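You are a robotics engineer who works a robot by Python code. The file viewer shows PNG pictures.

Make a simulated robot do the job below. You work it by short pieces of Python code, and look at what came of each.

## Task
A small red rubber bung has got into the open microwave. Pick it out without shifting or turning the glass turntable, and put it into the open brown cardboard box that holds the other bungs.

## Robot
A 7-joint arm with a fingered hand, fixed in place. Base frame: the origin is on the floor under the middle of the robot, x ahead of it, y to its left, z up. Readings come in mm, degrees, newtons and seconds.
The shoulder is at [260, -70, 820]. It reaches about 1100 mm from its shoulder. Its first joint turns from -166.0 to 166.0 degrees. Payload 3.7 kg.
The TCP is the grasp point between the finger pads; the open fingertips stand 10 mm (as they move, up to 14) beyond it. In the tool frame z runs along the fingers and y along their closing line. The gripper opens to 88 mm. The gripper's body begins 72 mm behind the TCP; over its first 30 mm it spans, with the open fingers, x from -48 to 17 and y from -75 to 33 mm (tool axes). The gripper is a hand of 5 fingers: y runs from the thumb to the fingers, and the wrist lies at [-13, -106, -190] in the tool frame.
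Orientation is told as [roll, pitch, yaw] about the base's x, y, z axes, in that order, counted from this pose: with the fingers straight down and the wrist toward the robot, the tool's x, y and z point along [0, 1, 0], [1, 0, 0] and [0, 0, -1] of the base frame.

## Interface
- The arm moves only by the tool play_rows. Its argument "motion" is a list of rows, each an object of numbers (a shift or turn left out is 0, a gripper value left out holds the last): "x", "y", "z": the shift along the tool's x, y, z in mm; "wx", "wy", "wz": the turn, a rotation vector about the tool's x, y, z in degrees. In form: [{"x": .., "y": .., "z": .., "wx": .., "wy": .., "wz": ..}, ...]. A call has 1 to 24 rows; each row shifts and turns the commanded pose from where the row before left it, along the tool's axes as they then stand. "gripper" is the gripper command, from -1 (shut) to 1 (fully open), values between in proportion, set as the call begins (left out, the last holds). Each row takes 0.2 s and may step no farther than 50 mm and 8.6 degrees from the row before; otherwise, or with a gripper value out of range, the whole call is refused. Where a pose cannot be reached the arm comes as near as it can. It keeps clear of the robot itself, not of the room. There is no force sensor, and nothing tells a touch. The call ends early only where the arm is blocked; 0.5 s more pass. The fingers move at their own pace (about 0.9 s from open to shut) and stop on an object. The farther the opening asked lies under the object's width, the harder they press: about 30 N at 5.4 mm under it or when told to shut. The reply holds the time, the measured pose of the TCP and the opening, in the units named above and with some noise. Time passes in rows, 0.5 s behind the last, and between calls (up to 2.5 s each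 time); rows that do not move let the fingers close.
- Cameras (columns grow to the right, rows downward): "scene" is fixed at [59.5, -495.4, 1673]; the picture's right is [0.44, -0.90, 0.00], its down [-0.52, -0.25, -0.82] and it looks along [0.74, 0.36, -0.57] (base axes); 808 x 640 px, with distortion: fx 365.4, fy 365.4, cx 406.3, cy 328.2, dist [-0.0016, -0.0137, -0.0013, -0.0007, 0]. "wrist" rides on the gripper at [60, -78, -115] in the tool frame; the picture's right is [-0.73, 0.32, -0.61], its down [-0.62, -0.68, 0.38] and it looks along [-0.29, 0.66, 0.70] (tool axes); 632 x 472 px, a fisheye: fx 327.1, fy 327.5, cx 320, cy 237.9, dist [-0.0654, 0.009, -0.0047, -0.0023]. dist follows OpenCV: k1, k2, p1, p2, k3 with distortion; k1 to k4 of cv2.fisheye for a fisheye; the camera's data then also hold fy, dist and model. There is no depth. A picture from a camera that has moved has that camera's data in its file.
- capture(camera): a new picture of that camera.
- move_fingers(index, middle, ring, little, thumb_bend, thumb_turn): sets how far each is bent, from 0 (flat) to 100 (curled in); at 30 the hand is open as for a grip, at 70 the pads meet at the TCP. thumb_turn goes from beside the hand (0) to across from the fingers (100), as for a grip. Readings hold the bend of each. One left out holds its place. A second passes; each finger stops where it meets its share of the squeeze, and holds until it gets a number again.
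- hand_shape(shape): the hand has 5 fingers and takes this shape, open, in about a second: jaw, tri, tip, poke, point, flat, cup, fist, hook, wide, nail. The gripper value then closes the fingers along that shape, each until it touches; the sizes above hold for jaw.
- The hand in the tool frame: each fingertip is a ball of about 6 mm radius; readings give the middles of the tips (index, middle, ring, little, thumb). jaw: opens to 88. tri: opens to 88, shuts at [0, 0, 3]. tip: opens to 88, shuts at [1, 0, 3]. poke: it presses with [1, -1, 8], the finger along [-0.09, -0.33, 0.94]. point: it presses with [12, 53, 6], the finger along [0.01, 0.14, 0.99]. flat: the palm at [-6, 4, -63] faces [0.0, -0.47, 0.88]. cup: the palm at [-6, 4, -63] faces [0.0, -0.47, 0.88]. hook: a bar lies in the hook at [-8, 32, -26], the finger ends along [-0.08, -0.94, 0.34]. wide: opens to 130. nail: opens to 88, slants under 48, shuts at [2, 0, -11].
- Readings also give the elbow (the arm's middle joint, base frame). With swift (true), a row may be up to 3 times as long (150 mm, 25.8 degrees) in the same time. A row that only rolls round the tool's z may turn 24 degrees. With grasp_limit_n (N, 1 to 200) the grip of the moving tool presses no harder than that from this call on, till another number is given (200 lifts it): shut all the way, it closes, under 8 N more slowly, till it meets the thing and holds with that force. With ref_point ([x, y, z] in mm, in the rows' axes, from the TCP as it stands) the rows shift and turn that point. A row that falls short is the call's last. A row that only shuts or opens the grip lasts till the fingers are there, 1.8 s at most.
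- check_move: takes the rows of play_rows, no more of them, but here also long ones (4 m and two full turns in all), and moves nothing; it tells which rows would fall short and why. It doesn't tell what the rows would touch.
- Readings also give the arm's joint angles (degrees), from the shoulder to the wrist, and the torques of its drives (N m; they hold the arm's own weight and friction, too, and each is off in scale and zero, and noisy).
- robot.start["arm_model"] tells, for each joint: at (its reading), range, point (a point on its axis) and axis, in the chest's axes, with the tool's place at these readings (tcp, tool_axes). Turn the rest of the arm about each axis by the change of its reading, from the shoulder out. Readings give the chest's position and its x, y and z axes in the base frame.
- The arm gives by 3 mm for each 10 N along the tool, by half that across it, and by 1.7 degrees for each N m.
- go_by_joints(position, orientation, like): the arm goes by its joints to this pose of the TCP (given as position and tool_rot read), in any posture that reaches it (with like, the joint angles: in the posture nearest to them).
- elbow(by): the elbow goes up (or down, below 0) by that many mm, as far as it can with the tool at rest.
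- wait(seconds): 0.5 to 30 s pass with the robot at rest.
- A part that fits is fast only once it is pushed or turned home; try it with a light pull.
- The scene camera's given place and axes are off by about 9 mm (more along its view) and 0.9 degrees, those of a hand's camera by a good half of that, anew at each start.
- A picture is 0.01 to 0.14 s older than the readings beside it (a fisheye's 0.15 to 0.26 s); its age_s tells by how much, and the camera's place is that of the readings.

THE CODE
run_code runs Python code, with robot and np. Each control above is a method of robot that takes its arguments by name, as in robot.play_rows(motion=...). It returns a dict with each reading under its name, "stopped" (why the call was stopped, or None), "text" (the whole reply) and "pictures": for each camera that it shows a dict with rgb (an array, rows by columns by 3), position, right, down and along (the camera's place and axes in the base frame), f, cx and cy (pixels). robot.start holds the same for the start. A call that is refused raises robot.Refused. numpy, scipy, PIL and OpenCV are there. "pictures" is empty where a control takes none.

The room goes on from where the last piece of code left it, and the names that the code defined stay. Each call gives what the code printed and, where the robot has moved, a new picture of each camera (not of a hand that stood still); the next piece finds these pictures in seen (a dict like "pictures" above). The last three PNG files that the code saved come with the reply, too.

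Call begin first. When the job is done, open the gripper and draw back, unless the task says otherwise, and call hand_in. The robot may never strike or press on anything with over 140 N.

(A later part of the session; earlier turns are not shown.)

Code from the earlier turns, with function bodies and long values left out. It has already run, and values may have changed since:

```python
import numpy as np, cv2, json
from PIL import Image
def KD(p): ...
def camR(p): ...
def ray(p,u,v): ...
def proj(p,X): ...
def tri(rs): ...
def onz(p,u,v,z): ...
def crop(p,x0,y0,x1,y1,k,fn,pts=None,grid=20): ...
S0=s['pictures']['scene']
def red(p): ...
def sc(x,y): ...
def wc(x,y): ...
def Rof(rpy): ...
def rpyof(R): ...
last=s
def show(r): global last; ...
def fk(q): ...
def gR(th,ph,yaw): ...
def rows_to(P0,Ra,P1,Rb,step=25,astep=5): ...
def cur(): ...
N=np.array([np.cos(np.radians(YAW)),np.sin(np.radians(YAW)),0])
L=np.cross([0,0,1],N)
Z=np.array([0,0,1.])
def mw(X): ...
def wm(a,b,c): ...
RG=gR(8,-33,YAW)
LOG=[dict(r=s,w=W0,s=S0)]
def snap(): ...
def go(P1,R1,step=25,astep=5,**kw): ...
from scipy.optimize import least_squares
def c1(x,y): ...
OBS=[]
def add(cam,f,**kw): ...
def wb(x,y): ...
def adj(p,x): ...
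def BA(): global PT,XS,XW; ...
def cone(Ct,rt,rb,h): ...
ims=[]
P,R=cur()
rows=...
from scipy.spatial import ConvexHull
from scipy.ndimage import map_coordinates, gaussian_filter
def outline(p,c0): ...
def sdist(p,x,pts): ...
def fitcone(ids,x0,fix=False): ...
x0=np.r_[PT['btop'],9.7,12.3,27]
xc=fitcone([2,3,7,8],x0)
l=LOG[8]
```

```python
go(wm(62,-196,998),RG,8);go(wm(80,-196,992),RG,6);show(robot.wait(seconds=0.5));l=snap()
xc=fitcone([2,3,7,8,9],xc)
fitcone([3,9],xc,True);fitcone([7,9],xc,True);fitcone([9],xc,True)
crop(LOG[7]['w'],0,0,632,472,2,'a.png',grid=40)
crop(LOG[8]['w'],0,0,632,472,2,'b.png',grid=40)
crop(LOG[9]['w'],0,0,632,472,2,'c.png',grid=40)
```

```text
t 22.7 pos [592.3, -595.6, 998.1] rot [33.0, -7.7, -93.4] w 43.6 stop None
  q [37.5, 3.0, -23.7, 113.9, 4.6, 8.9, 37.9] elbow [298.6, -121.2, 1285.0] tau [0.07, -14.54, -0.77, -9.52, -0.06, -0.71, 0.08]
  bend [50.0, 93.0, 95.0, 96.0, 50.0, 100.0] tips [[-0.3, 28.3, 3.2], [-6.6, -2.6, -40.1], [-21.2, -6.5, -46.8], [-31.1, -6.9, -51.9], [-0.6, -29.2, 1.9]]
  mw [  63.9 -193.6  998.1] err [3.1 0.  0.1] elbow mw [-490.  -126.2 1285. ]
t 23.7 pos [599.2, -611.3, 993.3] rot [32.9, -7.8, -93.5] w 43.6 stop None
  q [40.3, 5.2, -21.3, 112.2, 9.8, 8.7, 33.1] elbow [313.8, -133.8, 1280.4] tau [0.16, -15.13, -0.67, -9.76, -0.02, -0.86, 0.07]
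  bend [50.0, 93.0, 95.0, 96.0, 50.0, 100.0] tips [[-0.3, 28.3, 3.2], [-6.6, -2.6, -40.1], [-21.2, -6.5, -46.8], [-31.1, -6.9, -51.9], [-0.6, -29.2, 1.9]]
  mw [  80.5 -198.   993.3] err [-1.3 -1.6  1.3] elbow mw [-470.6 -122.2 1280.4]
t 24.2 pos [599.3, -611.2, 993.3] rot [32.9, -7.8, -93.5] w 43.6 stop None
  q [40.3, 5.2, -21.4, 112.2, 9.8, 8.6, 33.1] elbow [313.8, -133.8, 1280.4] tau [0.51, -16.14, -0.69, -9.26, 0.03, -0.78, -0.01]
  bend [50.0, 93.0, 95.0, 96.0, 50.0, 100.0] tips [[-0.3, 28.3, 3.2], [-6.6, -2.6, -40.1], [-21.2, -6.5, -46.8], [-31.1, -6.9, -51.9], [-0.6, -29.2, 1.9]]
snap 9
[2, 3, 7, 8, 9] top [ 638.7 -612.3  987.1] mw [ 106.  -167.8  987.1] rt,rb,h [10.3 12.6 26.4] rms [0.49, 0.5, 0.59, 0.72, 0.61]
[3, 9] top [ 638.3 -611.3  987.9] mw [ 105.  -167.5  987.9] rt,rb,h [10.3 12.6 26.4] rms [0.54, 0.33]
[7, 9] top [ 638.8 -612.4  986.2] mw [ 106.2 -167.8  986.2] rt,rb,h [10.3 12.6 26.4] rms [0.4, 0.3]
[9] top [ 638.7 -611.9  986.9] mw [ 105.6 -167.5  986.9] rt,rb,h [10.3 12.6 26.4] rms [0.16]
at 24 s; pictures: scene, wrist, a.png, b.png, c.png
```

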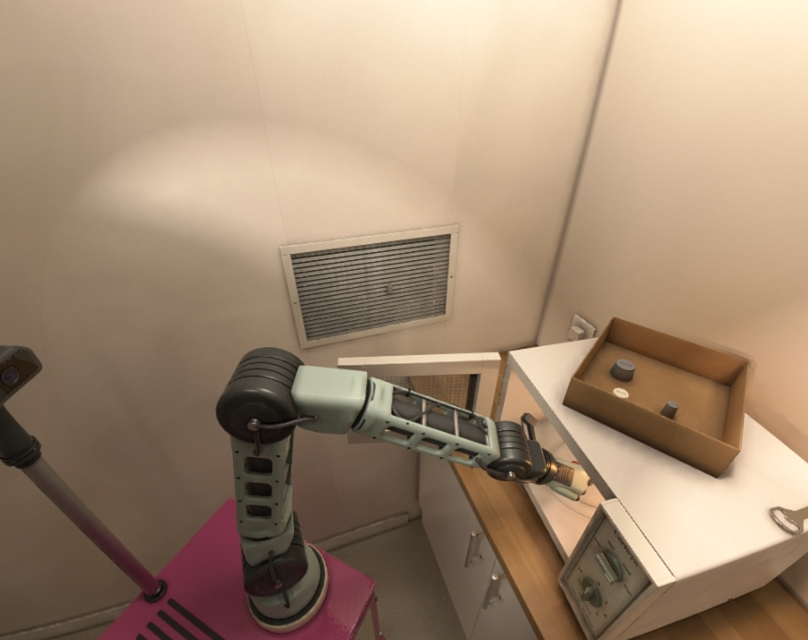

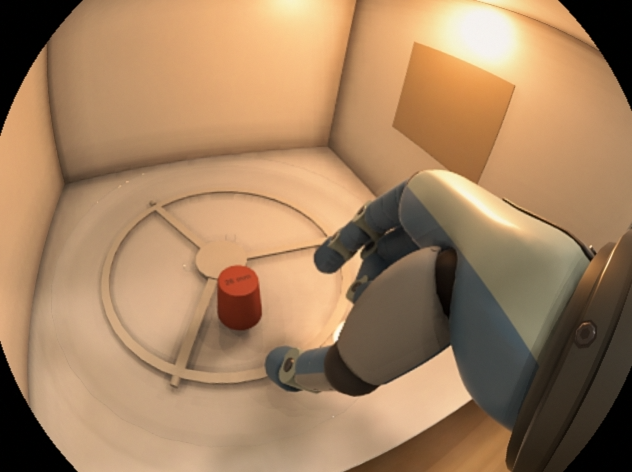

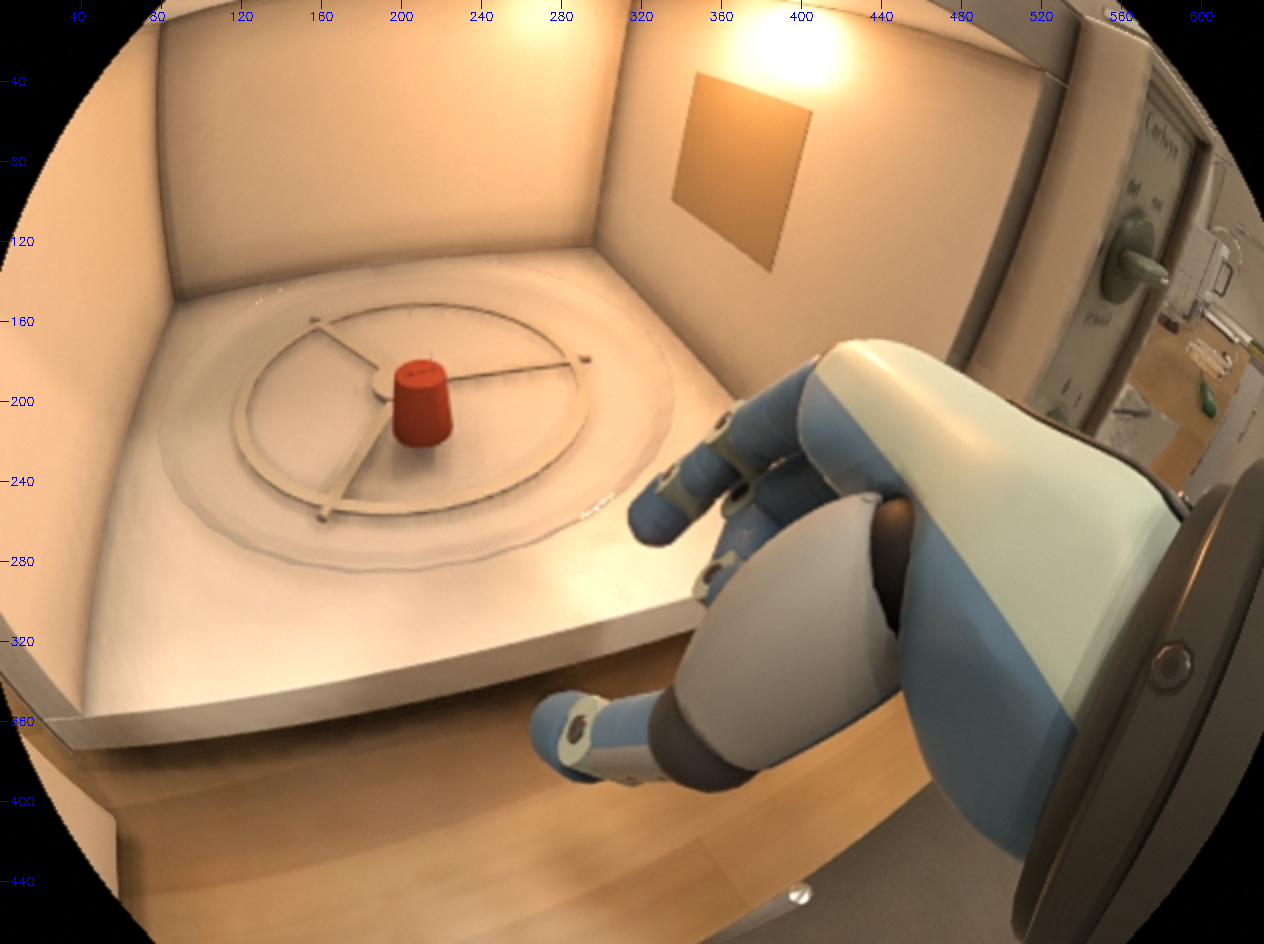

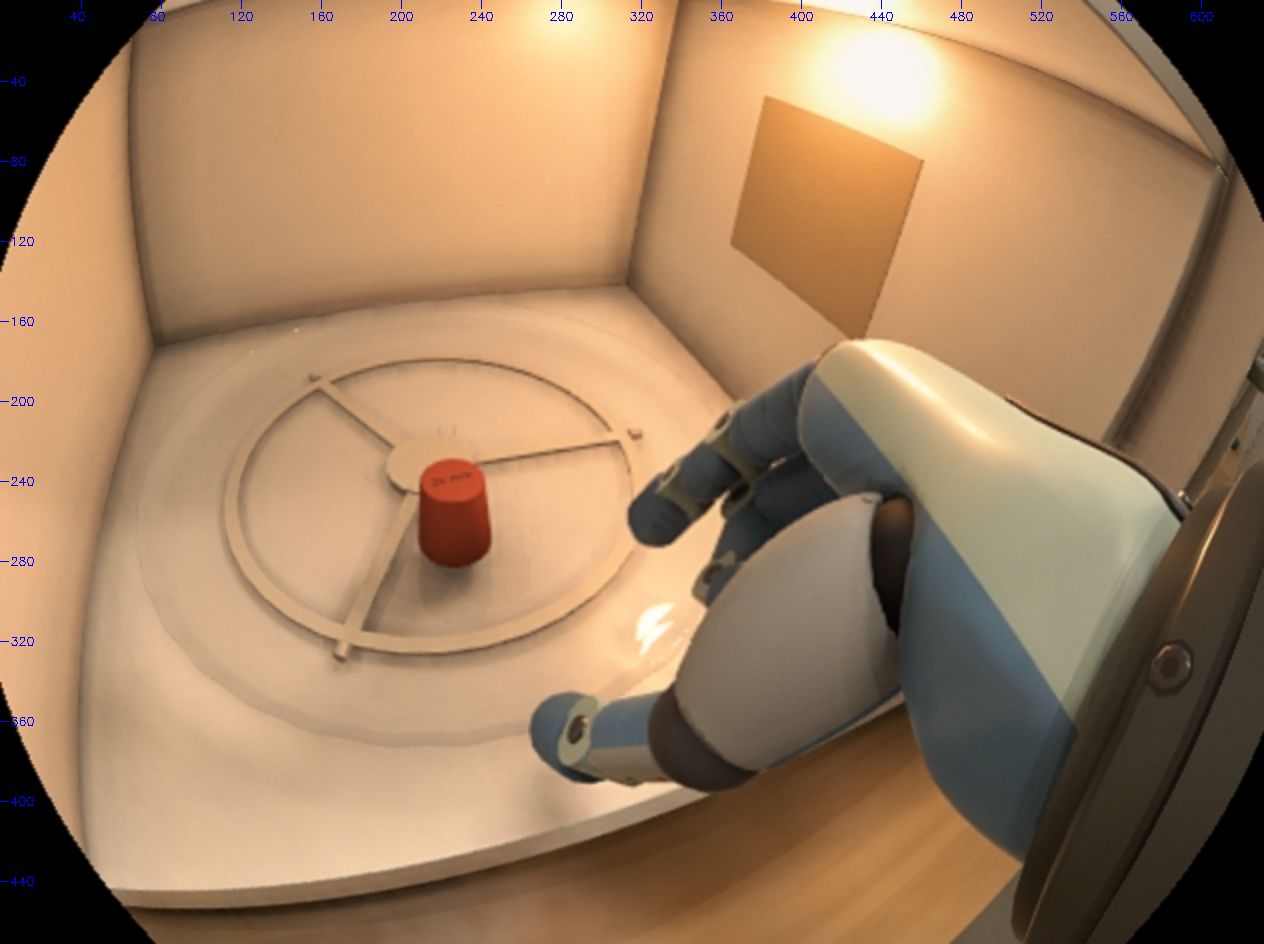

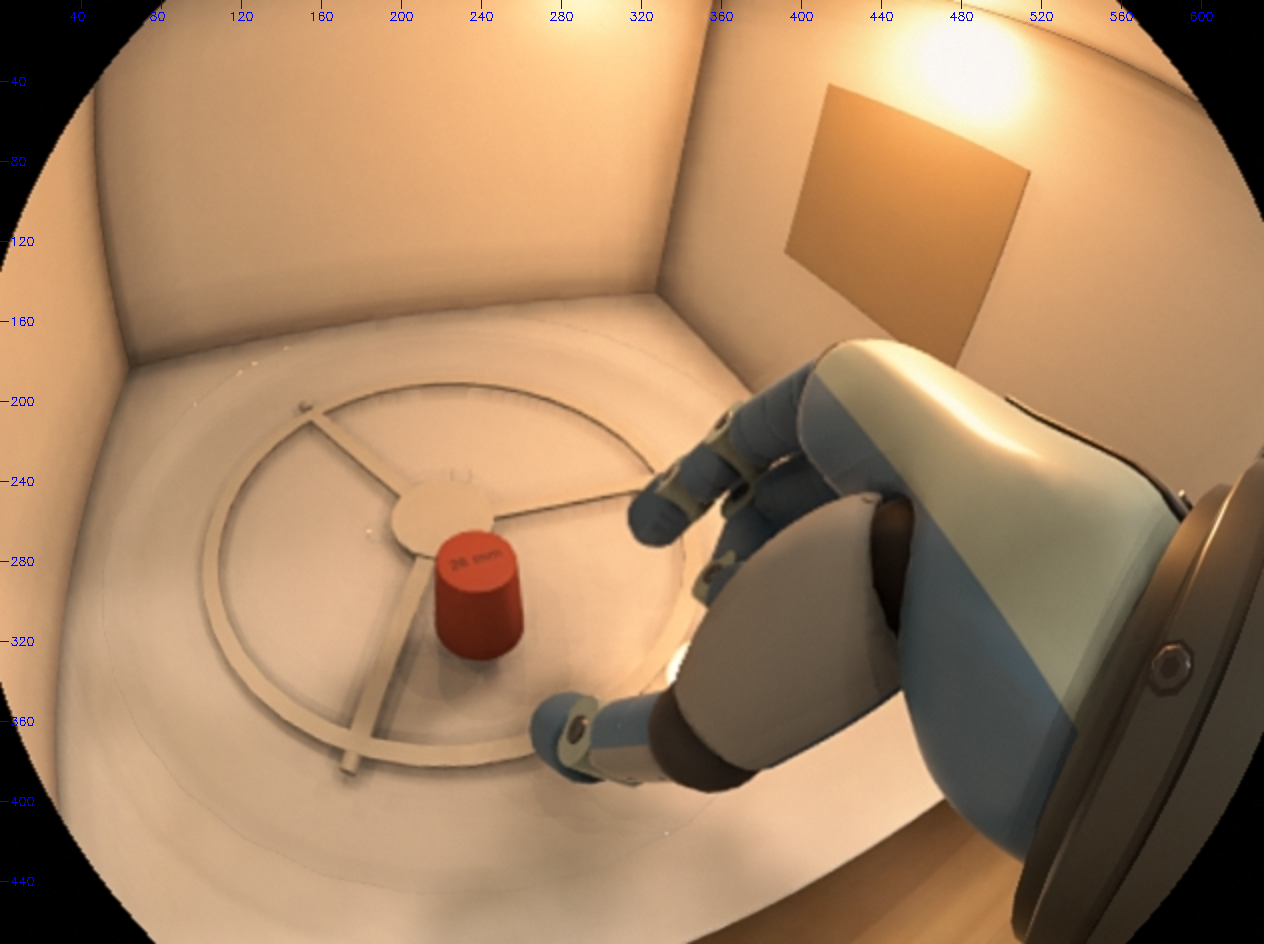

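```python
import warnings;warnings.filterwarnings('ignore')
add(3,wc,cTR=(936,113),w1=(680,105),w2=(768,145),w3=(738,273),w4=(659,211),fBR=(595,250),fBL=(227,294))
add(7,wc,fFL=(81,714),r1=(323,518),r2=(315,320),r3=(586,359),cTR=(1044,71),w1=(697,71),w2=(812,112),w3=(772,272),w4=(671,199),fBR=(595,247),fBL=(174,303))
add(8,wc,r1=(340,658),r2=(314,378),r3=(636,433),cTR=(1217,166),w1=(765,95),w2=(923,160),w4=(730,243),fBR=(627,285),fBL=(155,346))
add(9,wc,r1=(347,772),r2=(305,406),w1=(829,83),w2=(1030,172),w4=(784,251),fBR=(657,292),fBL=(132,367))
OBS=[o for o in OBS if o[1]!='btop']
OL={}
def BA2(ids):
    global XW,XS,PT,DV,xc
    names=sorted({o[1] for o in OBS});views=sorted({o[0] for o in OBS if o[0]!='s'}|set(ids))
    for i in ids:
        if i not in OL:
            c=adj(LOG[i]['w'],XW);OL[i]=outline(c,proj(c,xc[:3]-13*Z)[0])
    nv=len(views);k0=18+6*nv
    def cam(c,x):
        if c=='s': return adj(S0,x[6:12])
        j=views.index(c);return adj(LOG[c]['w'],x[:6]+x[18+6*j:24+6*j])
    x0=np.r_[XW,XS,xc,np.zeros(6*nv)];x1=[]
    for n in names: x1+=list(tri([ray(cam(c,x0),*uv) for c,k,uv in OBS if k==n])[0])
    x0=np.r_[x0,x1]
    grp={c:([names.index(k) for cc,k,uv in OBS if cc==c],np.array([uv for cc,k,uv in OBS if cc==c])) for c in {o[0] for o in OBS}}
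    l=LOG[4];pin=np.array(l['r']['position'])+Rof(l['r']['tool_rot'])@np.array(l['r']['fingertips'])[[0,4]].mean(0)
    def res(x):
        cs={c:cam(c,x) for c in views+['s']};X=x[k0:].reshape(-1,3);out=[]
        for c,(ii,uv) in grp.items(): out.append(((proj(cs[c],X[ii])-uv)/0.6).ravel())
        for i in ids: out.append(sdist(cs[i],x[12:18],OL[i])/0.8)
        out+=[x[:3]/3.5,x[3:6]/.35,x[6:9]/6,x[9:12]/.55,(x[18:k0].reshape(-1,6)/[.6,.6,.6,.12,.12,.12]).ravel()]
        out.append((proj(adj(l['w'],x[:6]),pin)[0]-[306.3,305.5])/2.5)
        return np.concatenate(out)
    r=least_squares(res,x0,loss='soft_l1',max_nfev=25)
    x=r.x;XW=x[:6];XS=x[6:12];xc=x[12:18];DV={v:x[18+6*j:24+6*j] for j,v in enumerate(views)};PT={n:x[k0+3*i:k0+3*i+3] for i,n in enumerate(names)}
    print('XW',np.round(XW,2).tolist(),'XS',np.round(XS,2).tolist(),'cost',r.cost,len(r.fun),'pin',r.fun[-2:])
    print({v:np.round(d,2).tolist() for v,d in DV.items()})
    print('bung',mw(xc[:3]),xc[3:])
BA2([2,3,7,8,9])
for n in PT: print(n,mw(PT[n]))
```

```text
XW [1.74, -2.77, 1.22, -0.26, 0.03, -0.07] XS [1.72, -1.42, -6.52, -0.02, -0.4, 0.08] cost 27.543051703713925 428 pin [ 0.5 -0. ]
{0: [-0.1, 0.01, 0.06, 0.01, -0.02, 0.01], 1: [0.11, 0.08, 0.17, -0.06, 0.01, -0.01], 2: [0.01, 0.22, -0.62, -0.01, -0.0, 0.07], 3: [-0.22, -0.12, 0.06, -0.04, -0.03, -0.02], 7: [-0.12, -0.51, 0.09, 0.06, -0.04, -0.03], 8: [0.03, 0.48, -0.1, -0.02, 0.07, -0.03], 9: [0.18, -0.24, 0.2, 0.03, 0.01, 0.01]}
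bung [ 105.8 -168.7  988.7] [10.4 12.6 26.5]
bft [ 364.3 -196.5 1251.5]
blb [ 218.1   -9.8 1184.8]
blt [ 225.2   -8.2 1248.8]
bnb [  27.9 -159.4 1182.7]
bnt [  28.3 -159.4 1249.4]
brb [ 170.1 -346.8 1185.1]
brt [ 170.4 -346.5 1249.9]
cTL [   3.3  -14.7 1150.5]
cTR [   5.  -322.  1151.1]
fBL [311.6 -12.5 948.6]
fBR [ 317.9 -326.8  947.6]
fFL [  3.9 -14.7 949.5]
g1 [ 188.  -225.8 1215. ]
g2 [ 177.8 -118.1 1216.7]
g3 [ 119.1 -182.1 1215. ]
pFR [ -22.2 -446.2 1181.7]
r1 [  73.2 -122.4  953.2]
r2 [ 237.1 -121.5  951.7]
r3 [ 156.9 -261.   952.5]
tFL [   1.5    7.5 1180.1]
tFR [   6.1 -446.2 1179.1]
w1 [ 209.  -322.5 1102.6]
w2 [ 108.6 -323.  1102.2]
w3 [ 111.2 -326.  1022.4]
w4 [ 209.1 -322.3 1023.6]
at 24 s; pictures: none, as the robot has not moved
```

```python
PIN=np.array([0,-0.5,3.])
G=xc[:3]-9.7*Z-RG@PIN;print('grasp',G,mw(G))
AP=np.cross(RG[:,1],Z);AP/=np.linalg.norm(AP);AP*=np.sign(AP@N);print(AP@N,AP@L)
def rel(l,i=None):
    P=np.array(l['r']['position']);R=Rof(l['r']['tool_rot'])
    x=fitcone([len(LOG)-1 if i is None else i],xc,True)
    c=x[:3]-9.7*Z-(P+R@PIN);yh=np.cross(Z,AP);yh*=np.sign(yh@R[:,1])
    print('  to go: along',round(c@AP,1),'to index',round(c@yh,1),'up',round(c[2],1));return c
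def nudge(d,step=4,**kw):
    P,R=cur();return go(P+d,R,step,**kw)
P,R=cur()
nudge(G-14*AP+3*Z-P,5);show(robot.wait(seconds=0.5));l=snap();c=rel(l)
crop(l['w'],220,220,400,410,5,'a.png',pts=proj(adj(l['w'],XW),cone(xc[:3],*xc[3:])))
crop(l['s'],470,380,640,540,6,'b.png')
```

```text
grasp [ 636.3 -612.8  981.5] [ 104.8 -170.   981.5]
0.6716861787889132 0.7408357963975204
t 25.6 pos [621.3, -611.5, 984.4] rot [33.1, -8.3, -93.4] w 43.6 stop None
  q [35.2, 7.2, -24.9, 111.5, 5.9, 7.1, 38.7] elbow [328.4, -138.4, 1279.2] tau [0.75, -17.03, -0.57, -8.96, 0.09, -0.81, -0.04]
  bend [50.0, 93.0, 95.0, 96.0, 50.0, 100.0] tips [[-0.3, 28.3, 3.2], [-6.6, -2.6, -40.1], [-21.2, -6.5, -46.8], [-31.1, -6.9, -51.9], [-0.6, -29.2, 1.9]]
  mw [  94.5 -180.9  984.4] err [-1.   0.4 -0.1] elbow mw [-457.9 -113.7 1279.2]
t 26.1 pos [621.7, -611.4, 984.0] rot [33.1, -8.3, -93.4] w 43.6 stop None
  q [35.1, 7.3, -24.9, 111.5, 5.9, 7.1, 38.8] elbow [328.4, -138.4, 1279.2] tau [0.27, -16.63, -1.48, -9.42, -0.04, -0.87, 0.07]
  bend [50.0, 93.0, 95.0, 96.0, 50.0, 100.0] tips [[-0.3, 28.3, 3.2], [-6.6, -2.6, -40.1], [-21.2, -6.5, -46.8], [-31.1, -6.9, -51.9], [-0.6, -29.2, 1.9]]
snap 10
[10] top [ 637.8 -613.3  988.6] mw [ 106.2 -169.1  988.6] rt,rb,h [10.4 12.6 26.5] rms [0.18]
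  to go: along 14.5 to index 1.0 up -2.5
at 26 s; pictures: scene, wrist, a.png, b.png
```

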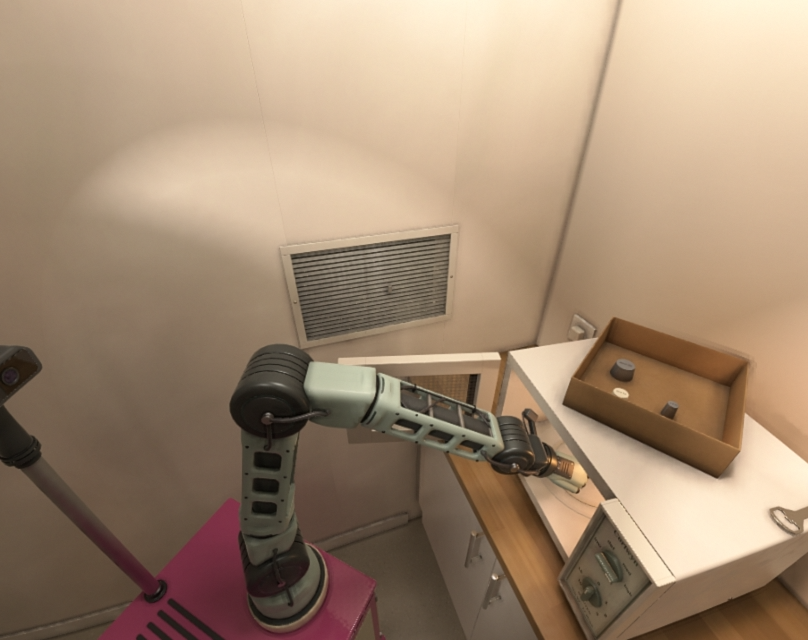

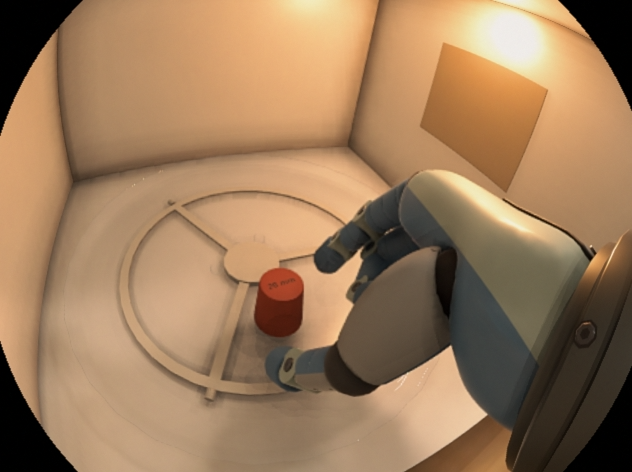

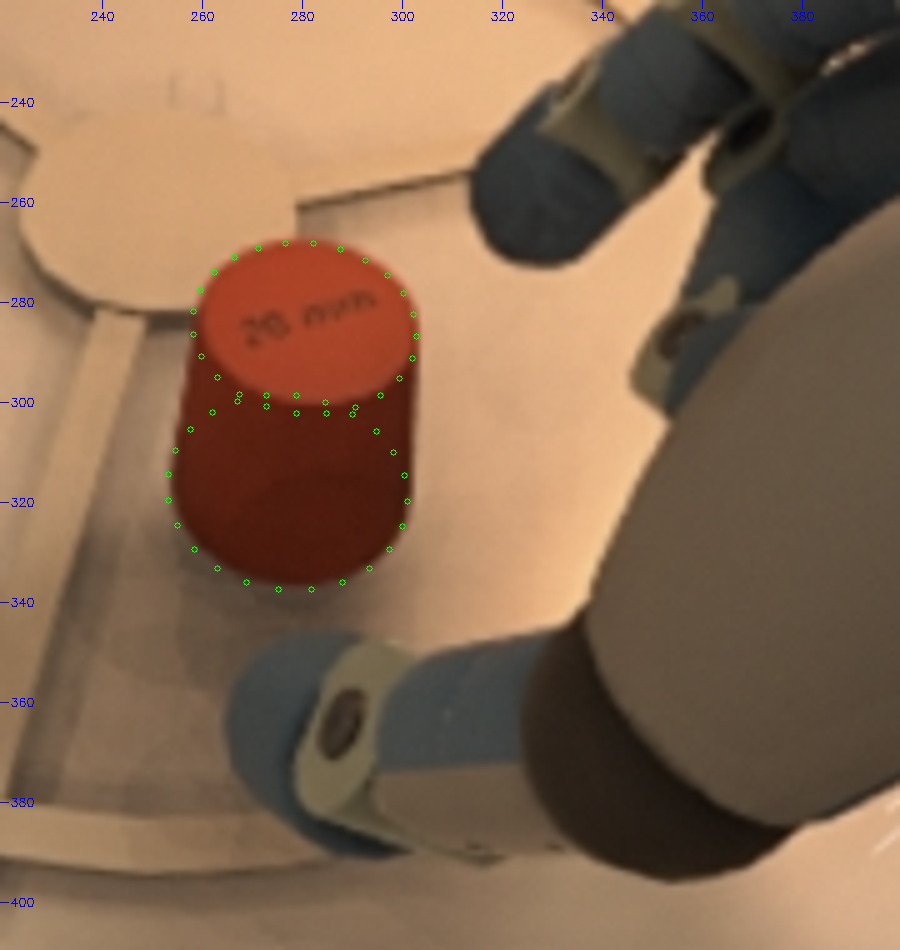

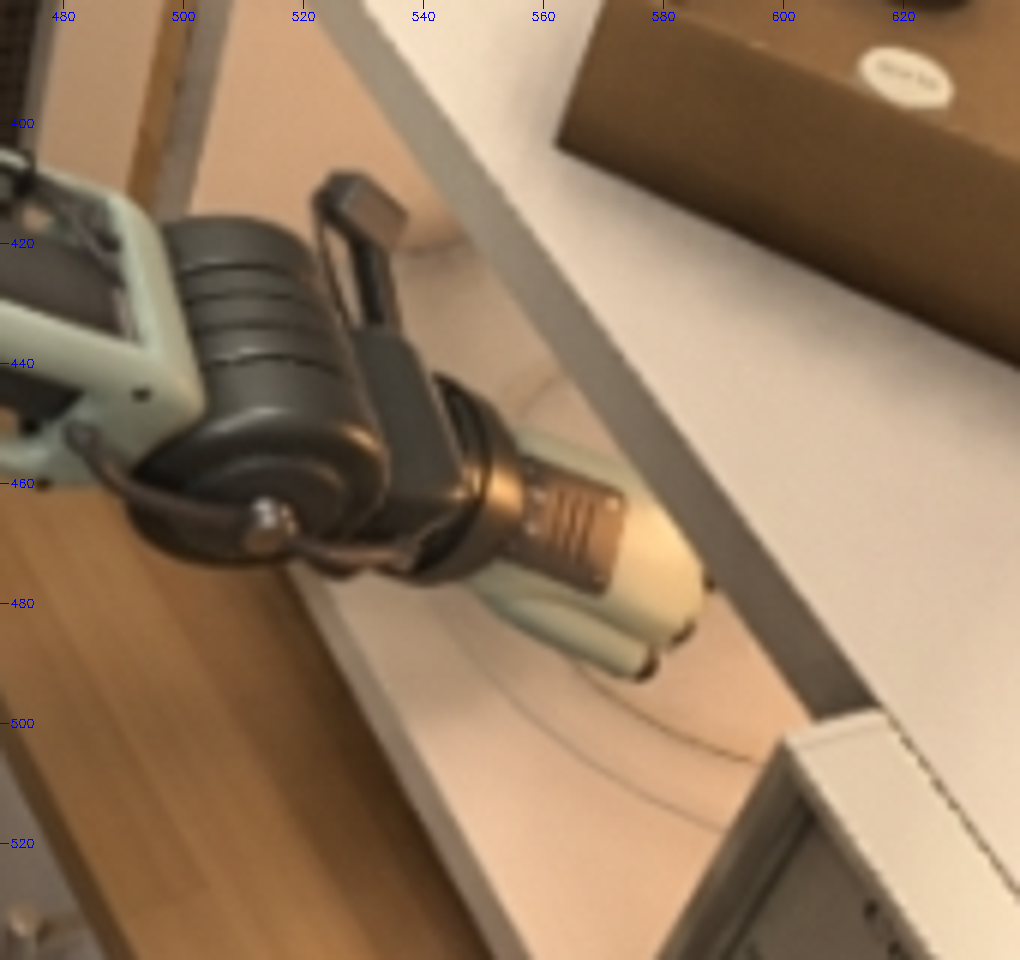

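```python
nudge(c+0.3*Z,3);show(robot.wait(seconds=0.5));l=snap();c=rel(l)
P,R=cur();tips=P+np.array([[0,17,3],[0,-18,3],[0,-.5,3]])@R.T
crop(l['w'],220,220,400,410,5,'a.png',pts=np.vstack([proj(adj(l['w'],XW),cone(xc[:3],*xc[3:])),proj(adj(l['w'],XW),tips)]))
crop(l['s'],470,380,640,540,6,'b.png')
```

```text
t 27.5 pos [636.9, -611.1, 981.4] rot [33.1, -8.3, -93.4] w 43.6 stop None
  q [31.9, 8.6, -27.4, 110.4, 4.4, 7.1, 41.5] elbow [338.8, -140.4, 1277.7] tau [0.63, -16.39, -1.06, -9.37, 0.07, -0.89, 0.02]
  bend [50.0, 93.0, 95.0, 96.0, 50.0, 100.0] tips [[-0.3, 28.3, 3.2], [-6.6, -2.6, -40.1], [-21.2, -6.5, -46.8], [-31.1, -6.9, -51.9], [-0.6, -29.2, 1.9]]
  mw [ 103.9 -168.4  981.4] err [ 0.8  2.2 -0.4] elbow mw [-449.8 -106.8 1277.7]
t 28.0 pos [636.6, -612.3, 981.2] rot [33.1, -8.3, -93.4] w 43.6 stop None
  q [32.2, 8.6, -27.1, 110.4, 4.5, 7.1, 41.3] elbow [338.8, -140.4, 1277.7] tau [0.4, -17.45, -1.27, -9.22, 0.05, -0.76, 0.0]
  bend [50.0, 93.0, 95.0, 96.0, 50.0, 100.0] tips [[-0.3, 28.3, 3.2], [-6.6, -2.6, -40.1], [-21.2, -6.5, -46.8], [-31.1, -6.9, -51.9], [-0.6, -29.2, 1.9]]
snap 11
[11] top [ 636.7 -613.5  987.7] mw [ 105.6 -170.   987.7] rt,rb,h [10.4 12.6 26.5] rms [0.18]
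  to go: along -1.4 to index 1.3 up -0.6
at 28 s; pictures: scene, wrist, a.png, b.png
```

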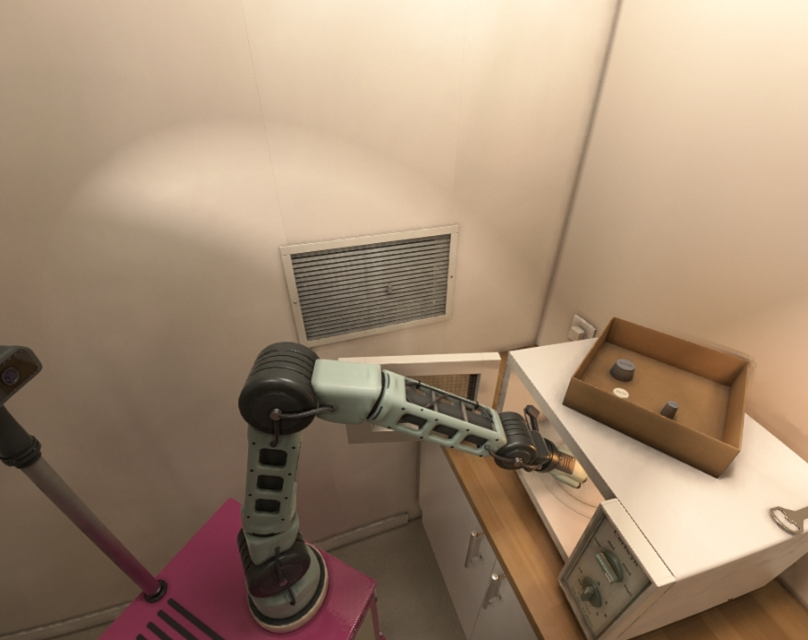

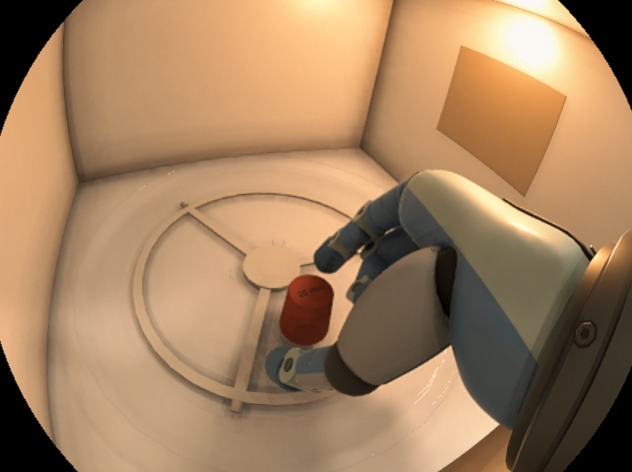

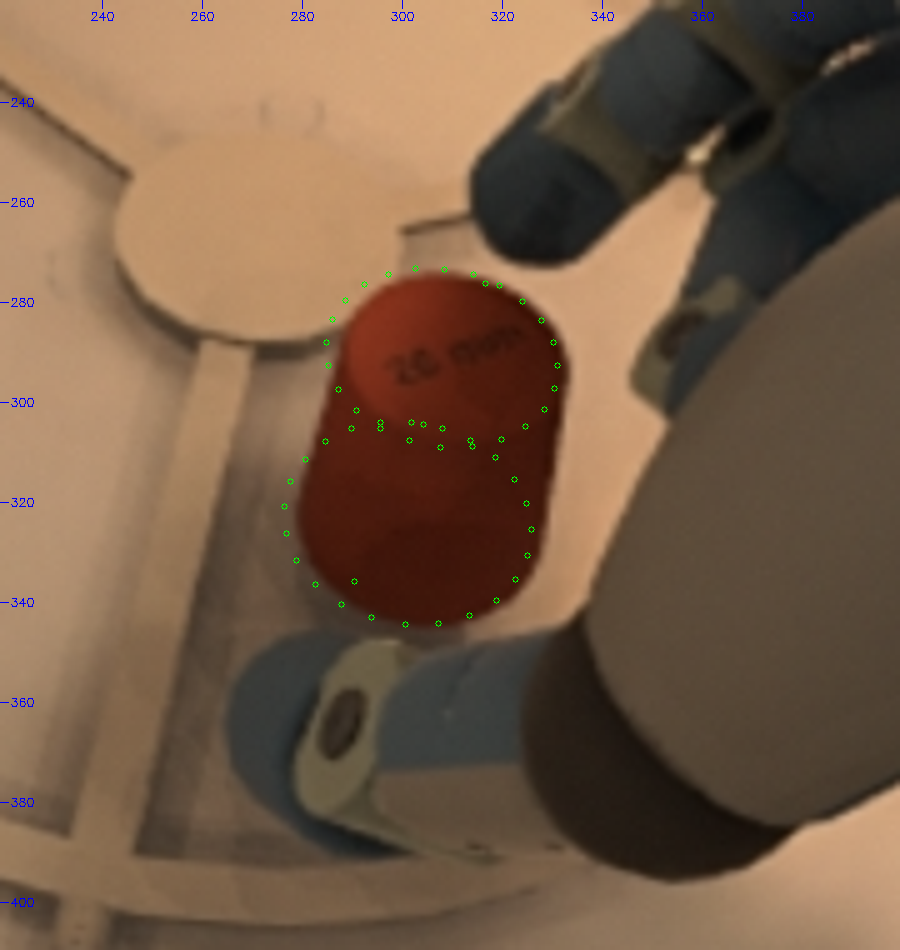

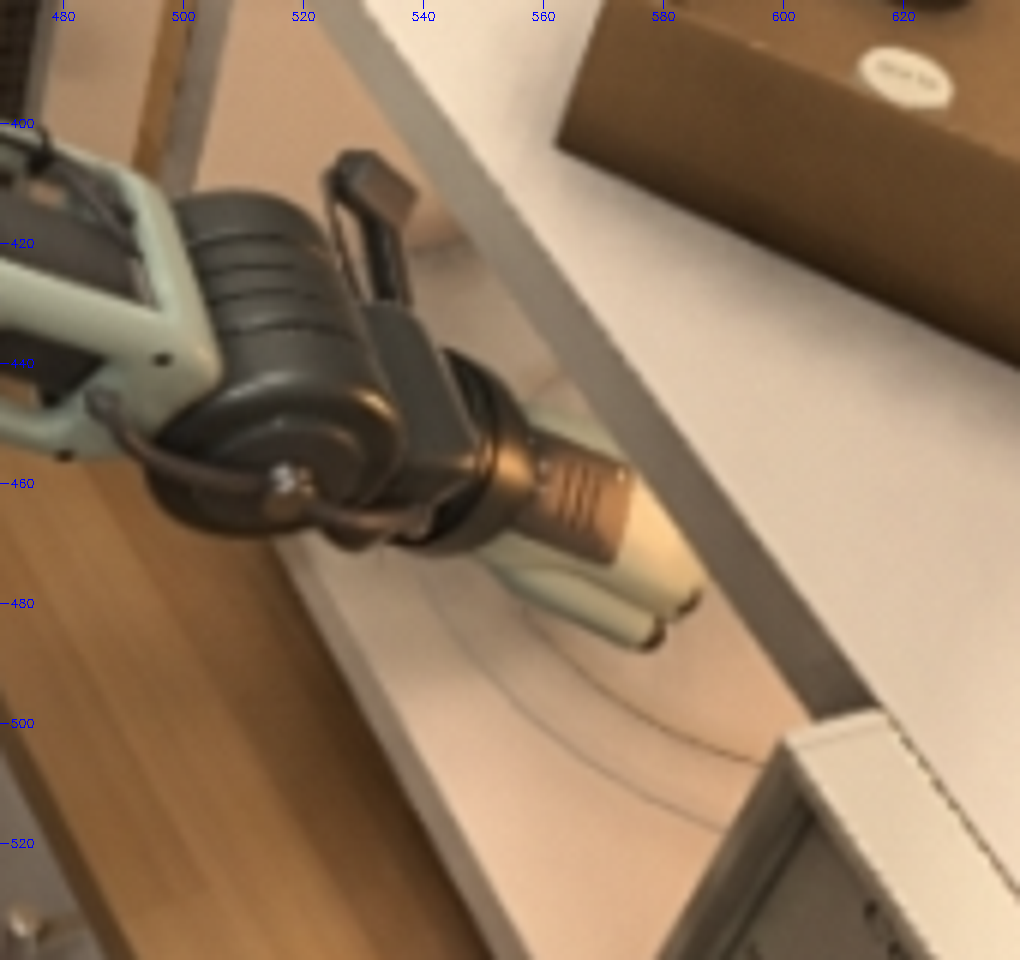

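```python
show(robot.play_rows(motion=[{},{}],gripper=-0.25,grasp_limit_n=6));show(robot.wait(seconds=0.5));l=snap();c=rel(l)
P,R=cur();tips=P+np.array(last['fingertips'])[[0,4]]@R.T
crop(l['w'],220,220,400,410,5,'a.png',pts=np.vstack([proj(adj(l['w'],XW),cone(xc[:3],*xc[3:])),proj(adj(l['w'],XW),tips)]))
```

```text
t 29.2 pos [636.6, -612.3, 981.2] rot [33.1, -8.3, -93.4] w 33.2 stop None
  q [32.2, 8.6, -27.1, 110.4, 4.5, 7.1, 41.3] elbow [338.8, -140.4, 1277.7] tau [0.05, -17.04, -1.16, -9.61, -0.02, -0.8, -0.02]
  bend [54.0, 93.0, 95.0, 96.0, 55.0, 100.0] tips [[0.5, 22.5, 2.9], [-6.6, -2.6, -40.1], [-21.2, -6.5, -46.8], [-31.1, -6.9, -51.9], [0.2, -23.4, 1.4]]
t 29.7 pos [636.6, -612.3, 981.2] rot [33.1, -8.3, -93.4] w 33.5 stop None
  q [32.2, 8.6, -27.1, 110.4, 4.5, 7.1, 41.3] elbow [338.8, -140.4, 1277.7] tau [0.54, -17.2, -1.14, -9.61, 0.0, -0.79, 0.0]
  bend [54.0, 93.0, 95.0, 96.0, 54.0, 100.0] tips [[0.5, 22.5, 2.9], [-6.6, -2.6, -40.1], [-21.2, -6.5, -46.8], [-31.1, -6.9, -51.9], [0.2, -23.4, 1.4]]
snap 12
[12] top [ 637.3 -617.4  984.5] mw [ 109.1 -172.1  984.5] rt,rb,h [10.4 12.6 26.5] rms [1.68]
  to go: along -0.7 to index 5.2 up -3.8
at 30 s; pictures: scene, wrist, a.png
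```

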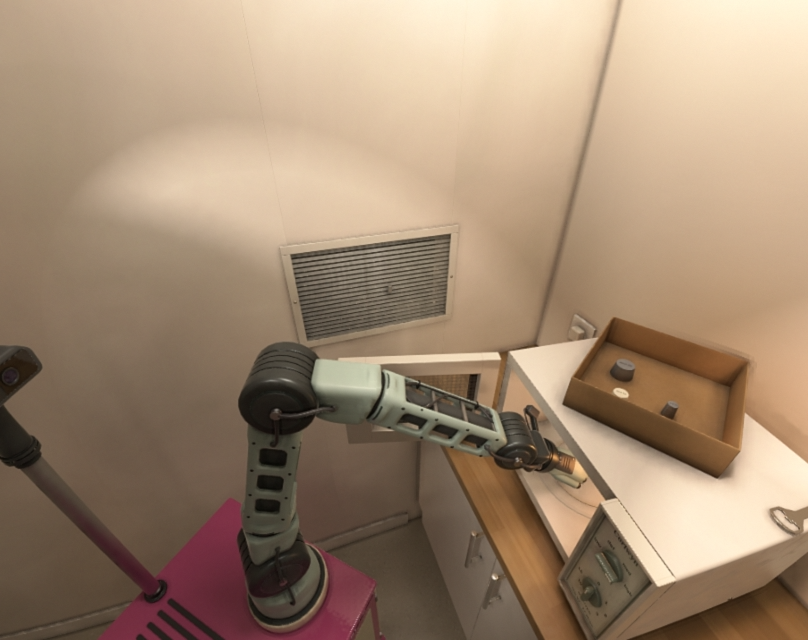

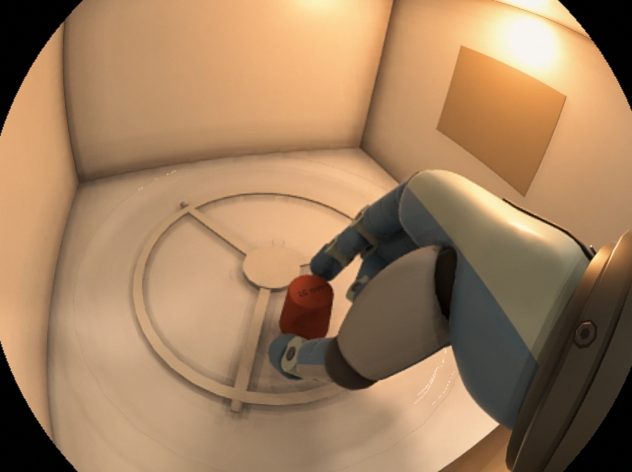

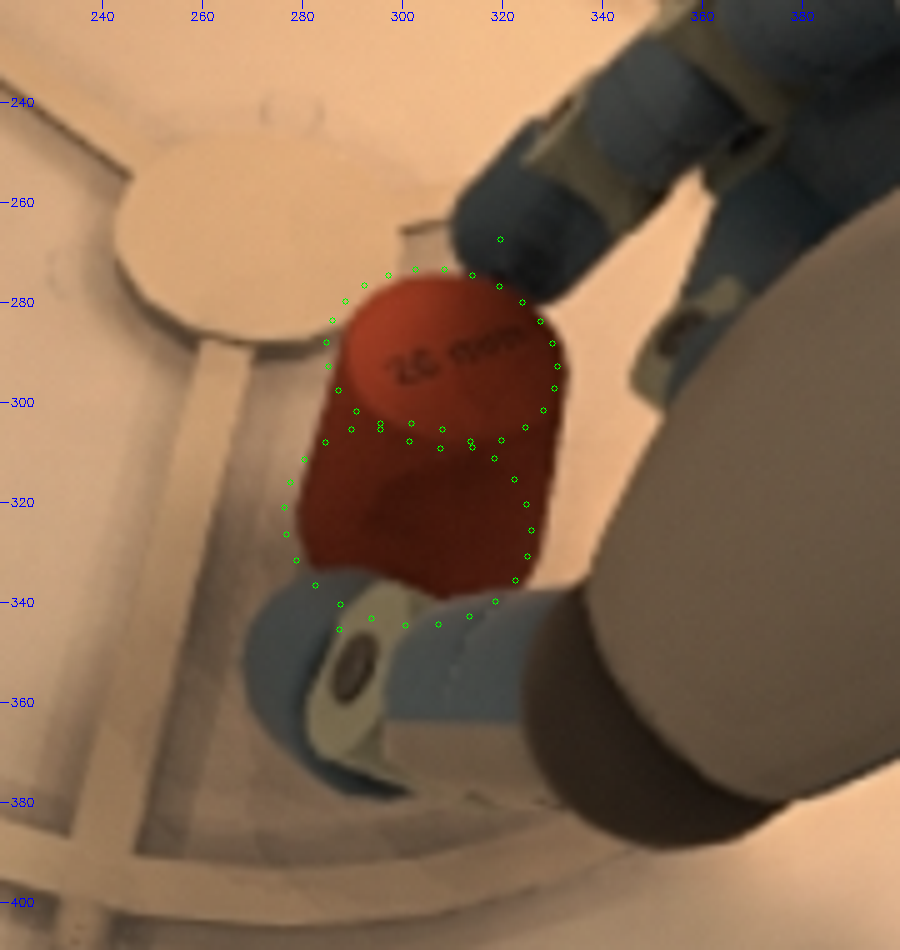

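```python
show(robot.play_rows(motion=[{}],gripper=-1,grasp_limit_n=6));show(robot.wait(seconds=0.7));l=snap()
P,R=cur();tips=P+np.array(last['fingertips'])[[0,4]]@R.T
crop(l['w'],220,220,400,410,5,'a.png',pts=np.vstack([proj(adj(l['w'],XW),cone(xc[:3],*xc[3:])),proj(adj(l['w'],XW),tips)]))
```

```text
t 31.2 pos [636.5, -612.2, 981.5] rot [33.1, -8.3, -93.4] w 15.6 stop None
  q [32.2, 8.6, -27.1, 110.4, 4.5, 7.1, 41.3] elbow [338.8, -140.4, 1277.7] tau [0.89, -16.89, -0.86, -9.42, 0.03, -0.62, -0.04]
  bend [62.0, 97.0, 98.0, 99.0, 62.0, 100.0] tips [[0.1, 14.6, 3.8], [-6.4, -3.3, -44.7], [-20.1, -5.9, -51.1], [-30.4, -7.2, -55.4], [0.4, -15.6, 3.5]]
t 31.9 pos [636.5, -612.2, 981.4] rot [33.1, -8.3, -93.4] w 16.6 stop None
  q [32.2, 8.6, -27.1, 110.4, 4.6, 7.1, 41.3] elbow [338.8, -140.4, 1277.7] tau [0.36, -16.61, -1.18, -9.15, 0.01, -0.71, 0.0]
  bend [62.0, 100.0, 100.0, 100.0, 62.0, 100.0] tips [[0.2, 13.5, 3.1], [-7.0, -2.4, -48.6], [-21.3, -5.3, -53.8], [-31.4, -5.2, -57.8], [0.4, -15.6, 3.5]]
snap 13
at 32 s; pictures: scene, wrist, a.png
```

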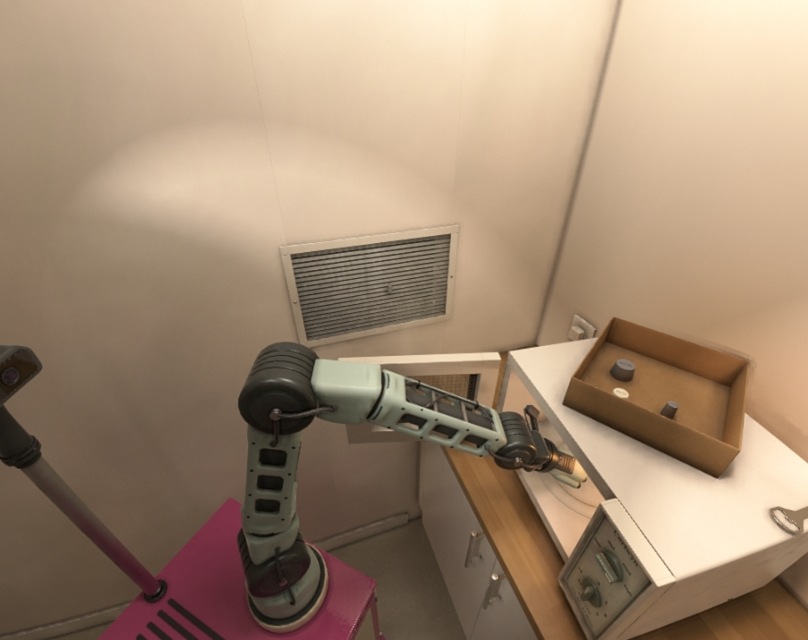

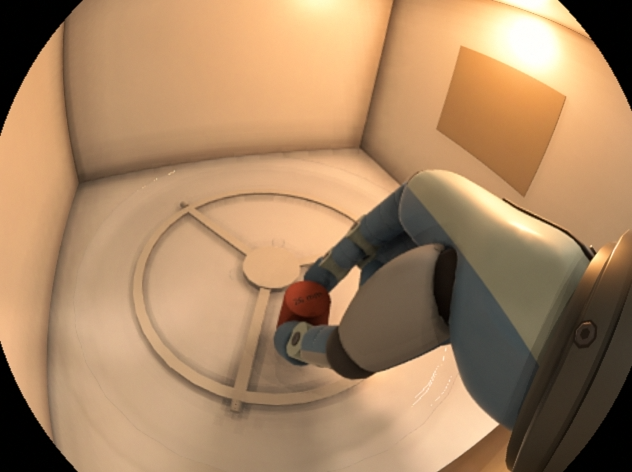

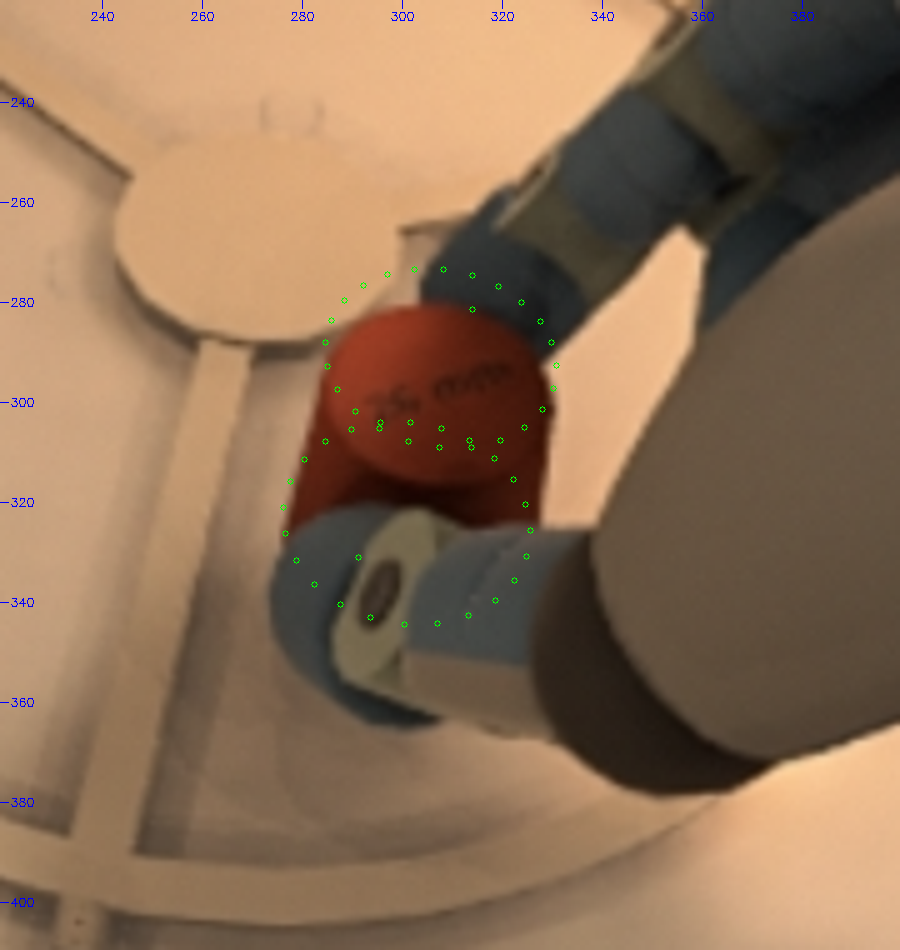

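```python
nudge(7*Z,2.5);show(robot.wait(seconds=0.5));l=snap()
crop(l['w'],220,220,400,410,5,'a.png')
crop(l['s'],470,380,640,540,6,'b.png')
```

```text
t 32.8 pos [634.9, -613.1, 988.1] rot [33.1, -8.3, -93.4] w 16.5 stop None
  q [31.4, 8.4, -27.9, 109.8, 4.0, 8.0, 41.8] elbow [339.8, -140.6, 1277.3] tau [0.42, -17.21, -1.16, -9.72, 0.04, -0.75, -0.05]
  bend [62.0, 100.0, 100.0, 100.0, 62.0, 100.0] tips [[0.2, 13.5, 3.1], [-7.0, -2.4, -48.6], [-20.9, -3.0, -54.7], [-30.9, -4.0, -59.1], [0.4, -15.6, 3.5]]
  mw [ 104.2 -171.3  988.1] err [-1.6 -0.9 -0.3] elbow mw [-449.1 -106.1 1277.3]
t 33.3 pos [635.1, -613.0, 988.0] rot [33.1, -8.3, -93.4] w 16.5 stop None
  q [31.4, 8.4, -27.9, 109.8, 4.0, 8.0, 41.8] elbow [339.8, -140.6, 1277.3] tau [0.48, -16.58, -1.08, -9.41, 0.01, -0.81, 0.0]
  bend [62.0, 100.0, 100.0, 100.0, 62.0, 100.0] tips [[0.2, 13.5, 3.1], [-7.0, -2.4, -48.6], [-20.9, -3.0, -54.7], [-30.9, -4.0, -59.1], [0.4, -15.6, 3.5]]
snap 14
at 33 s; pictures: scene, wrist, a.png, b.png
```

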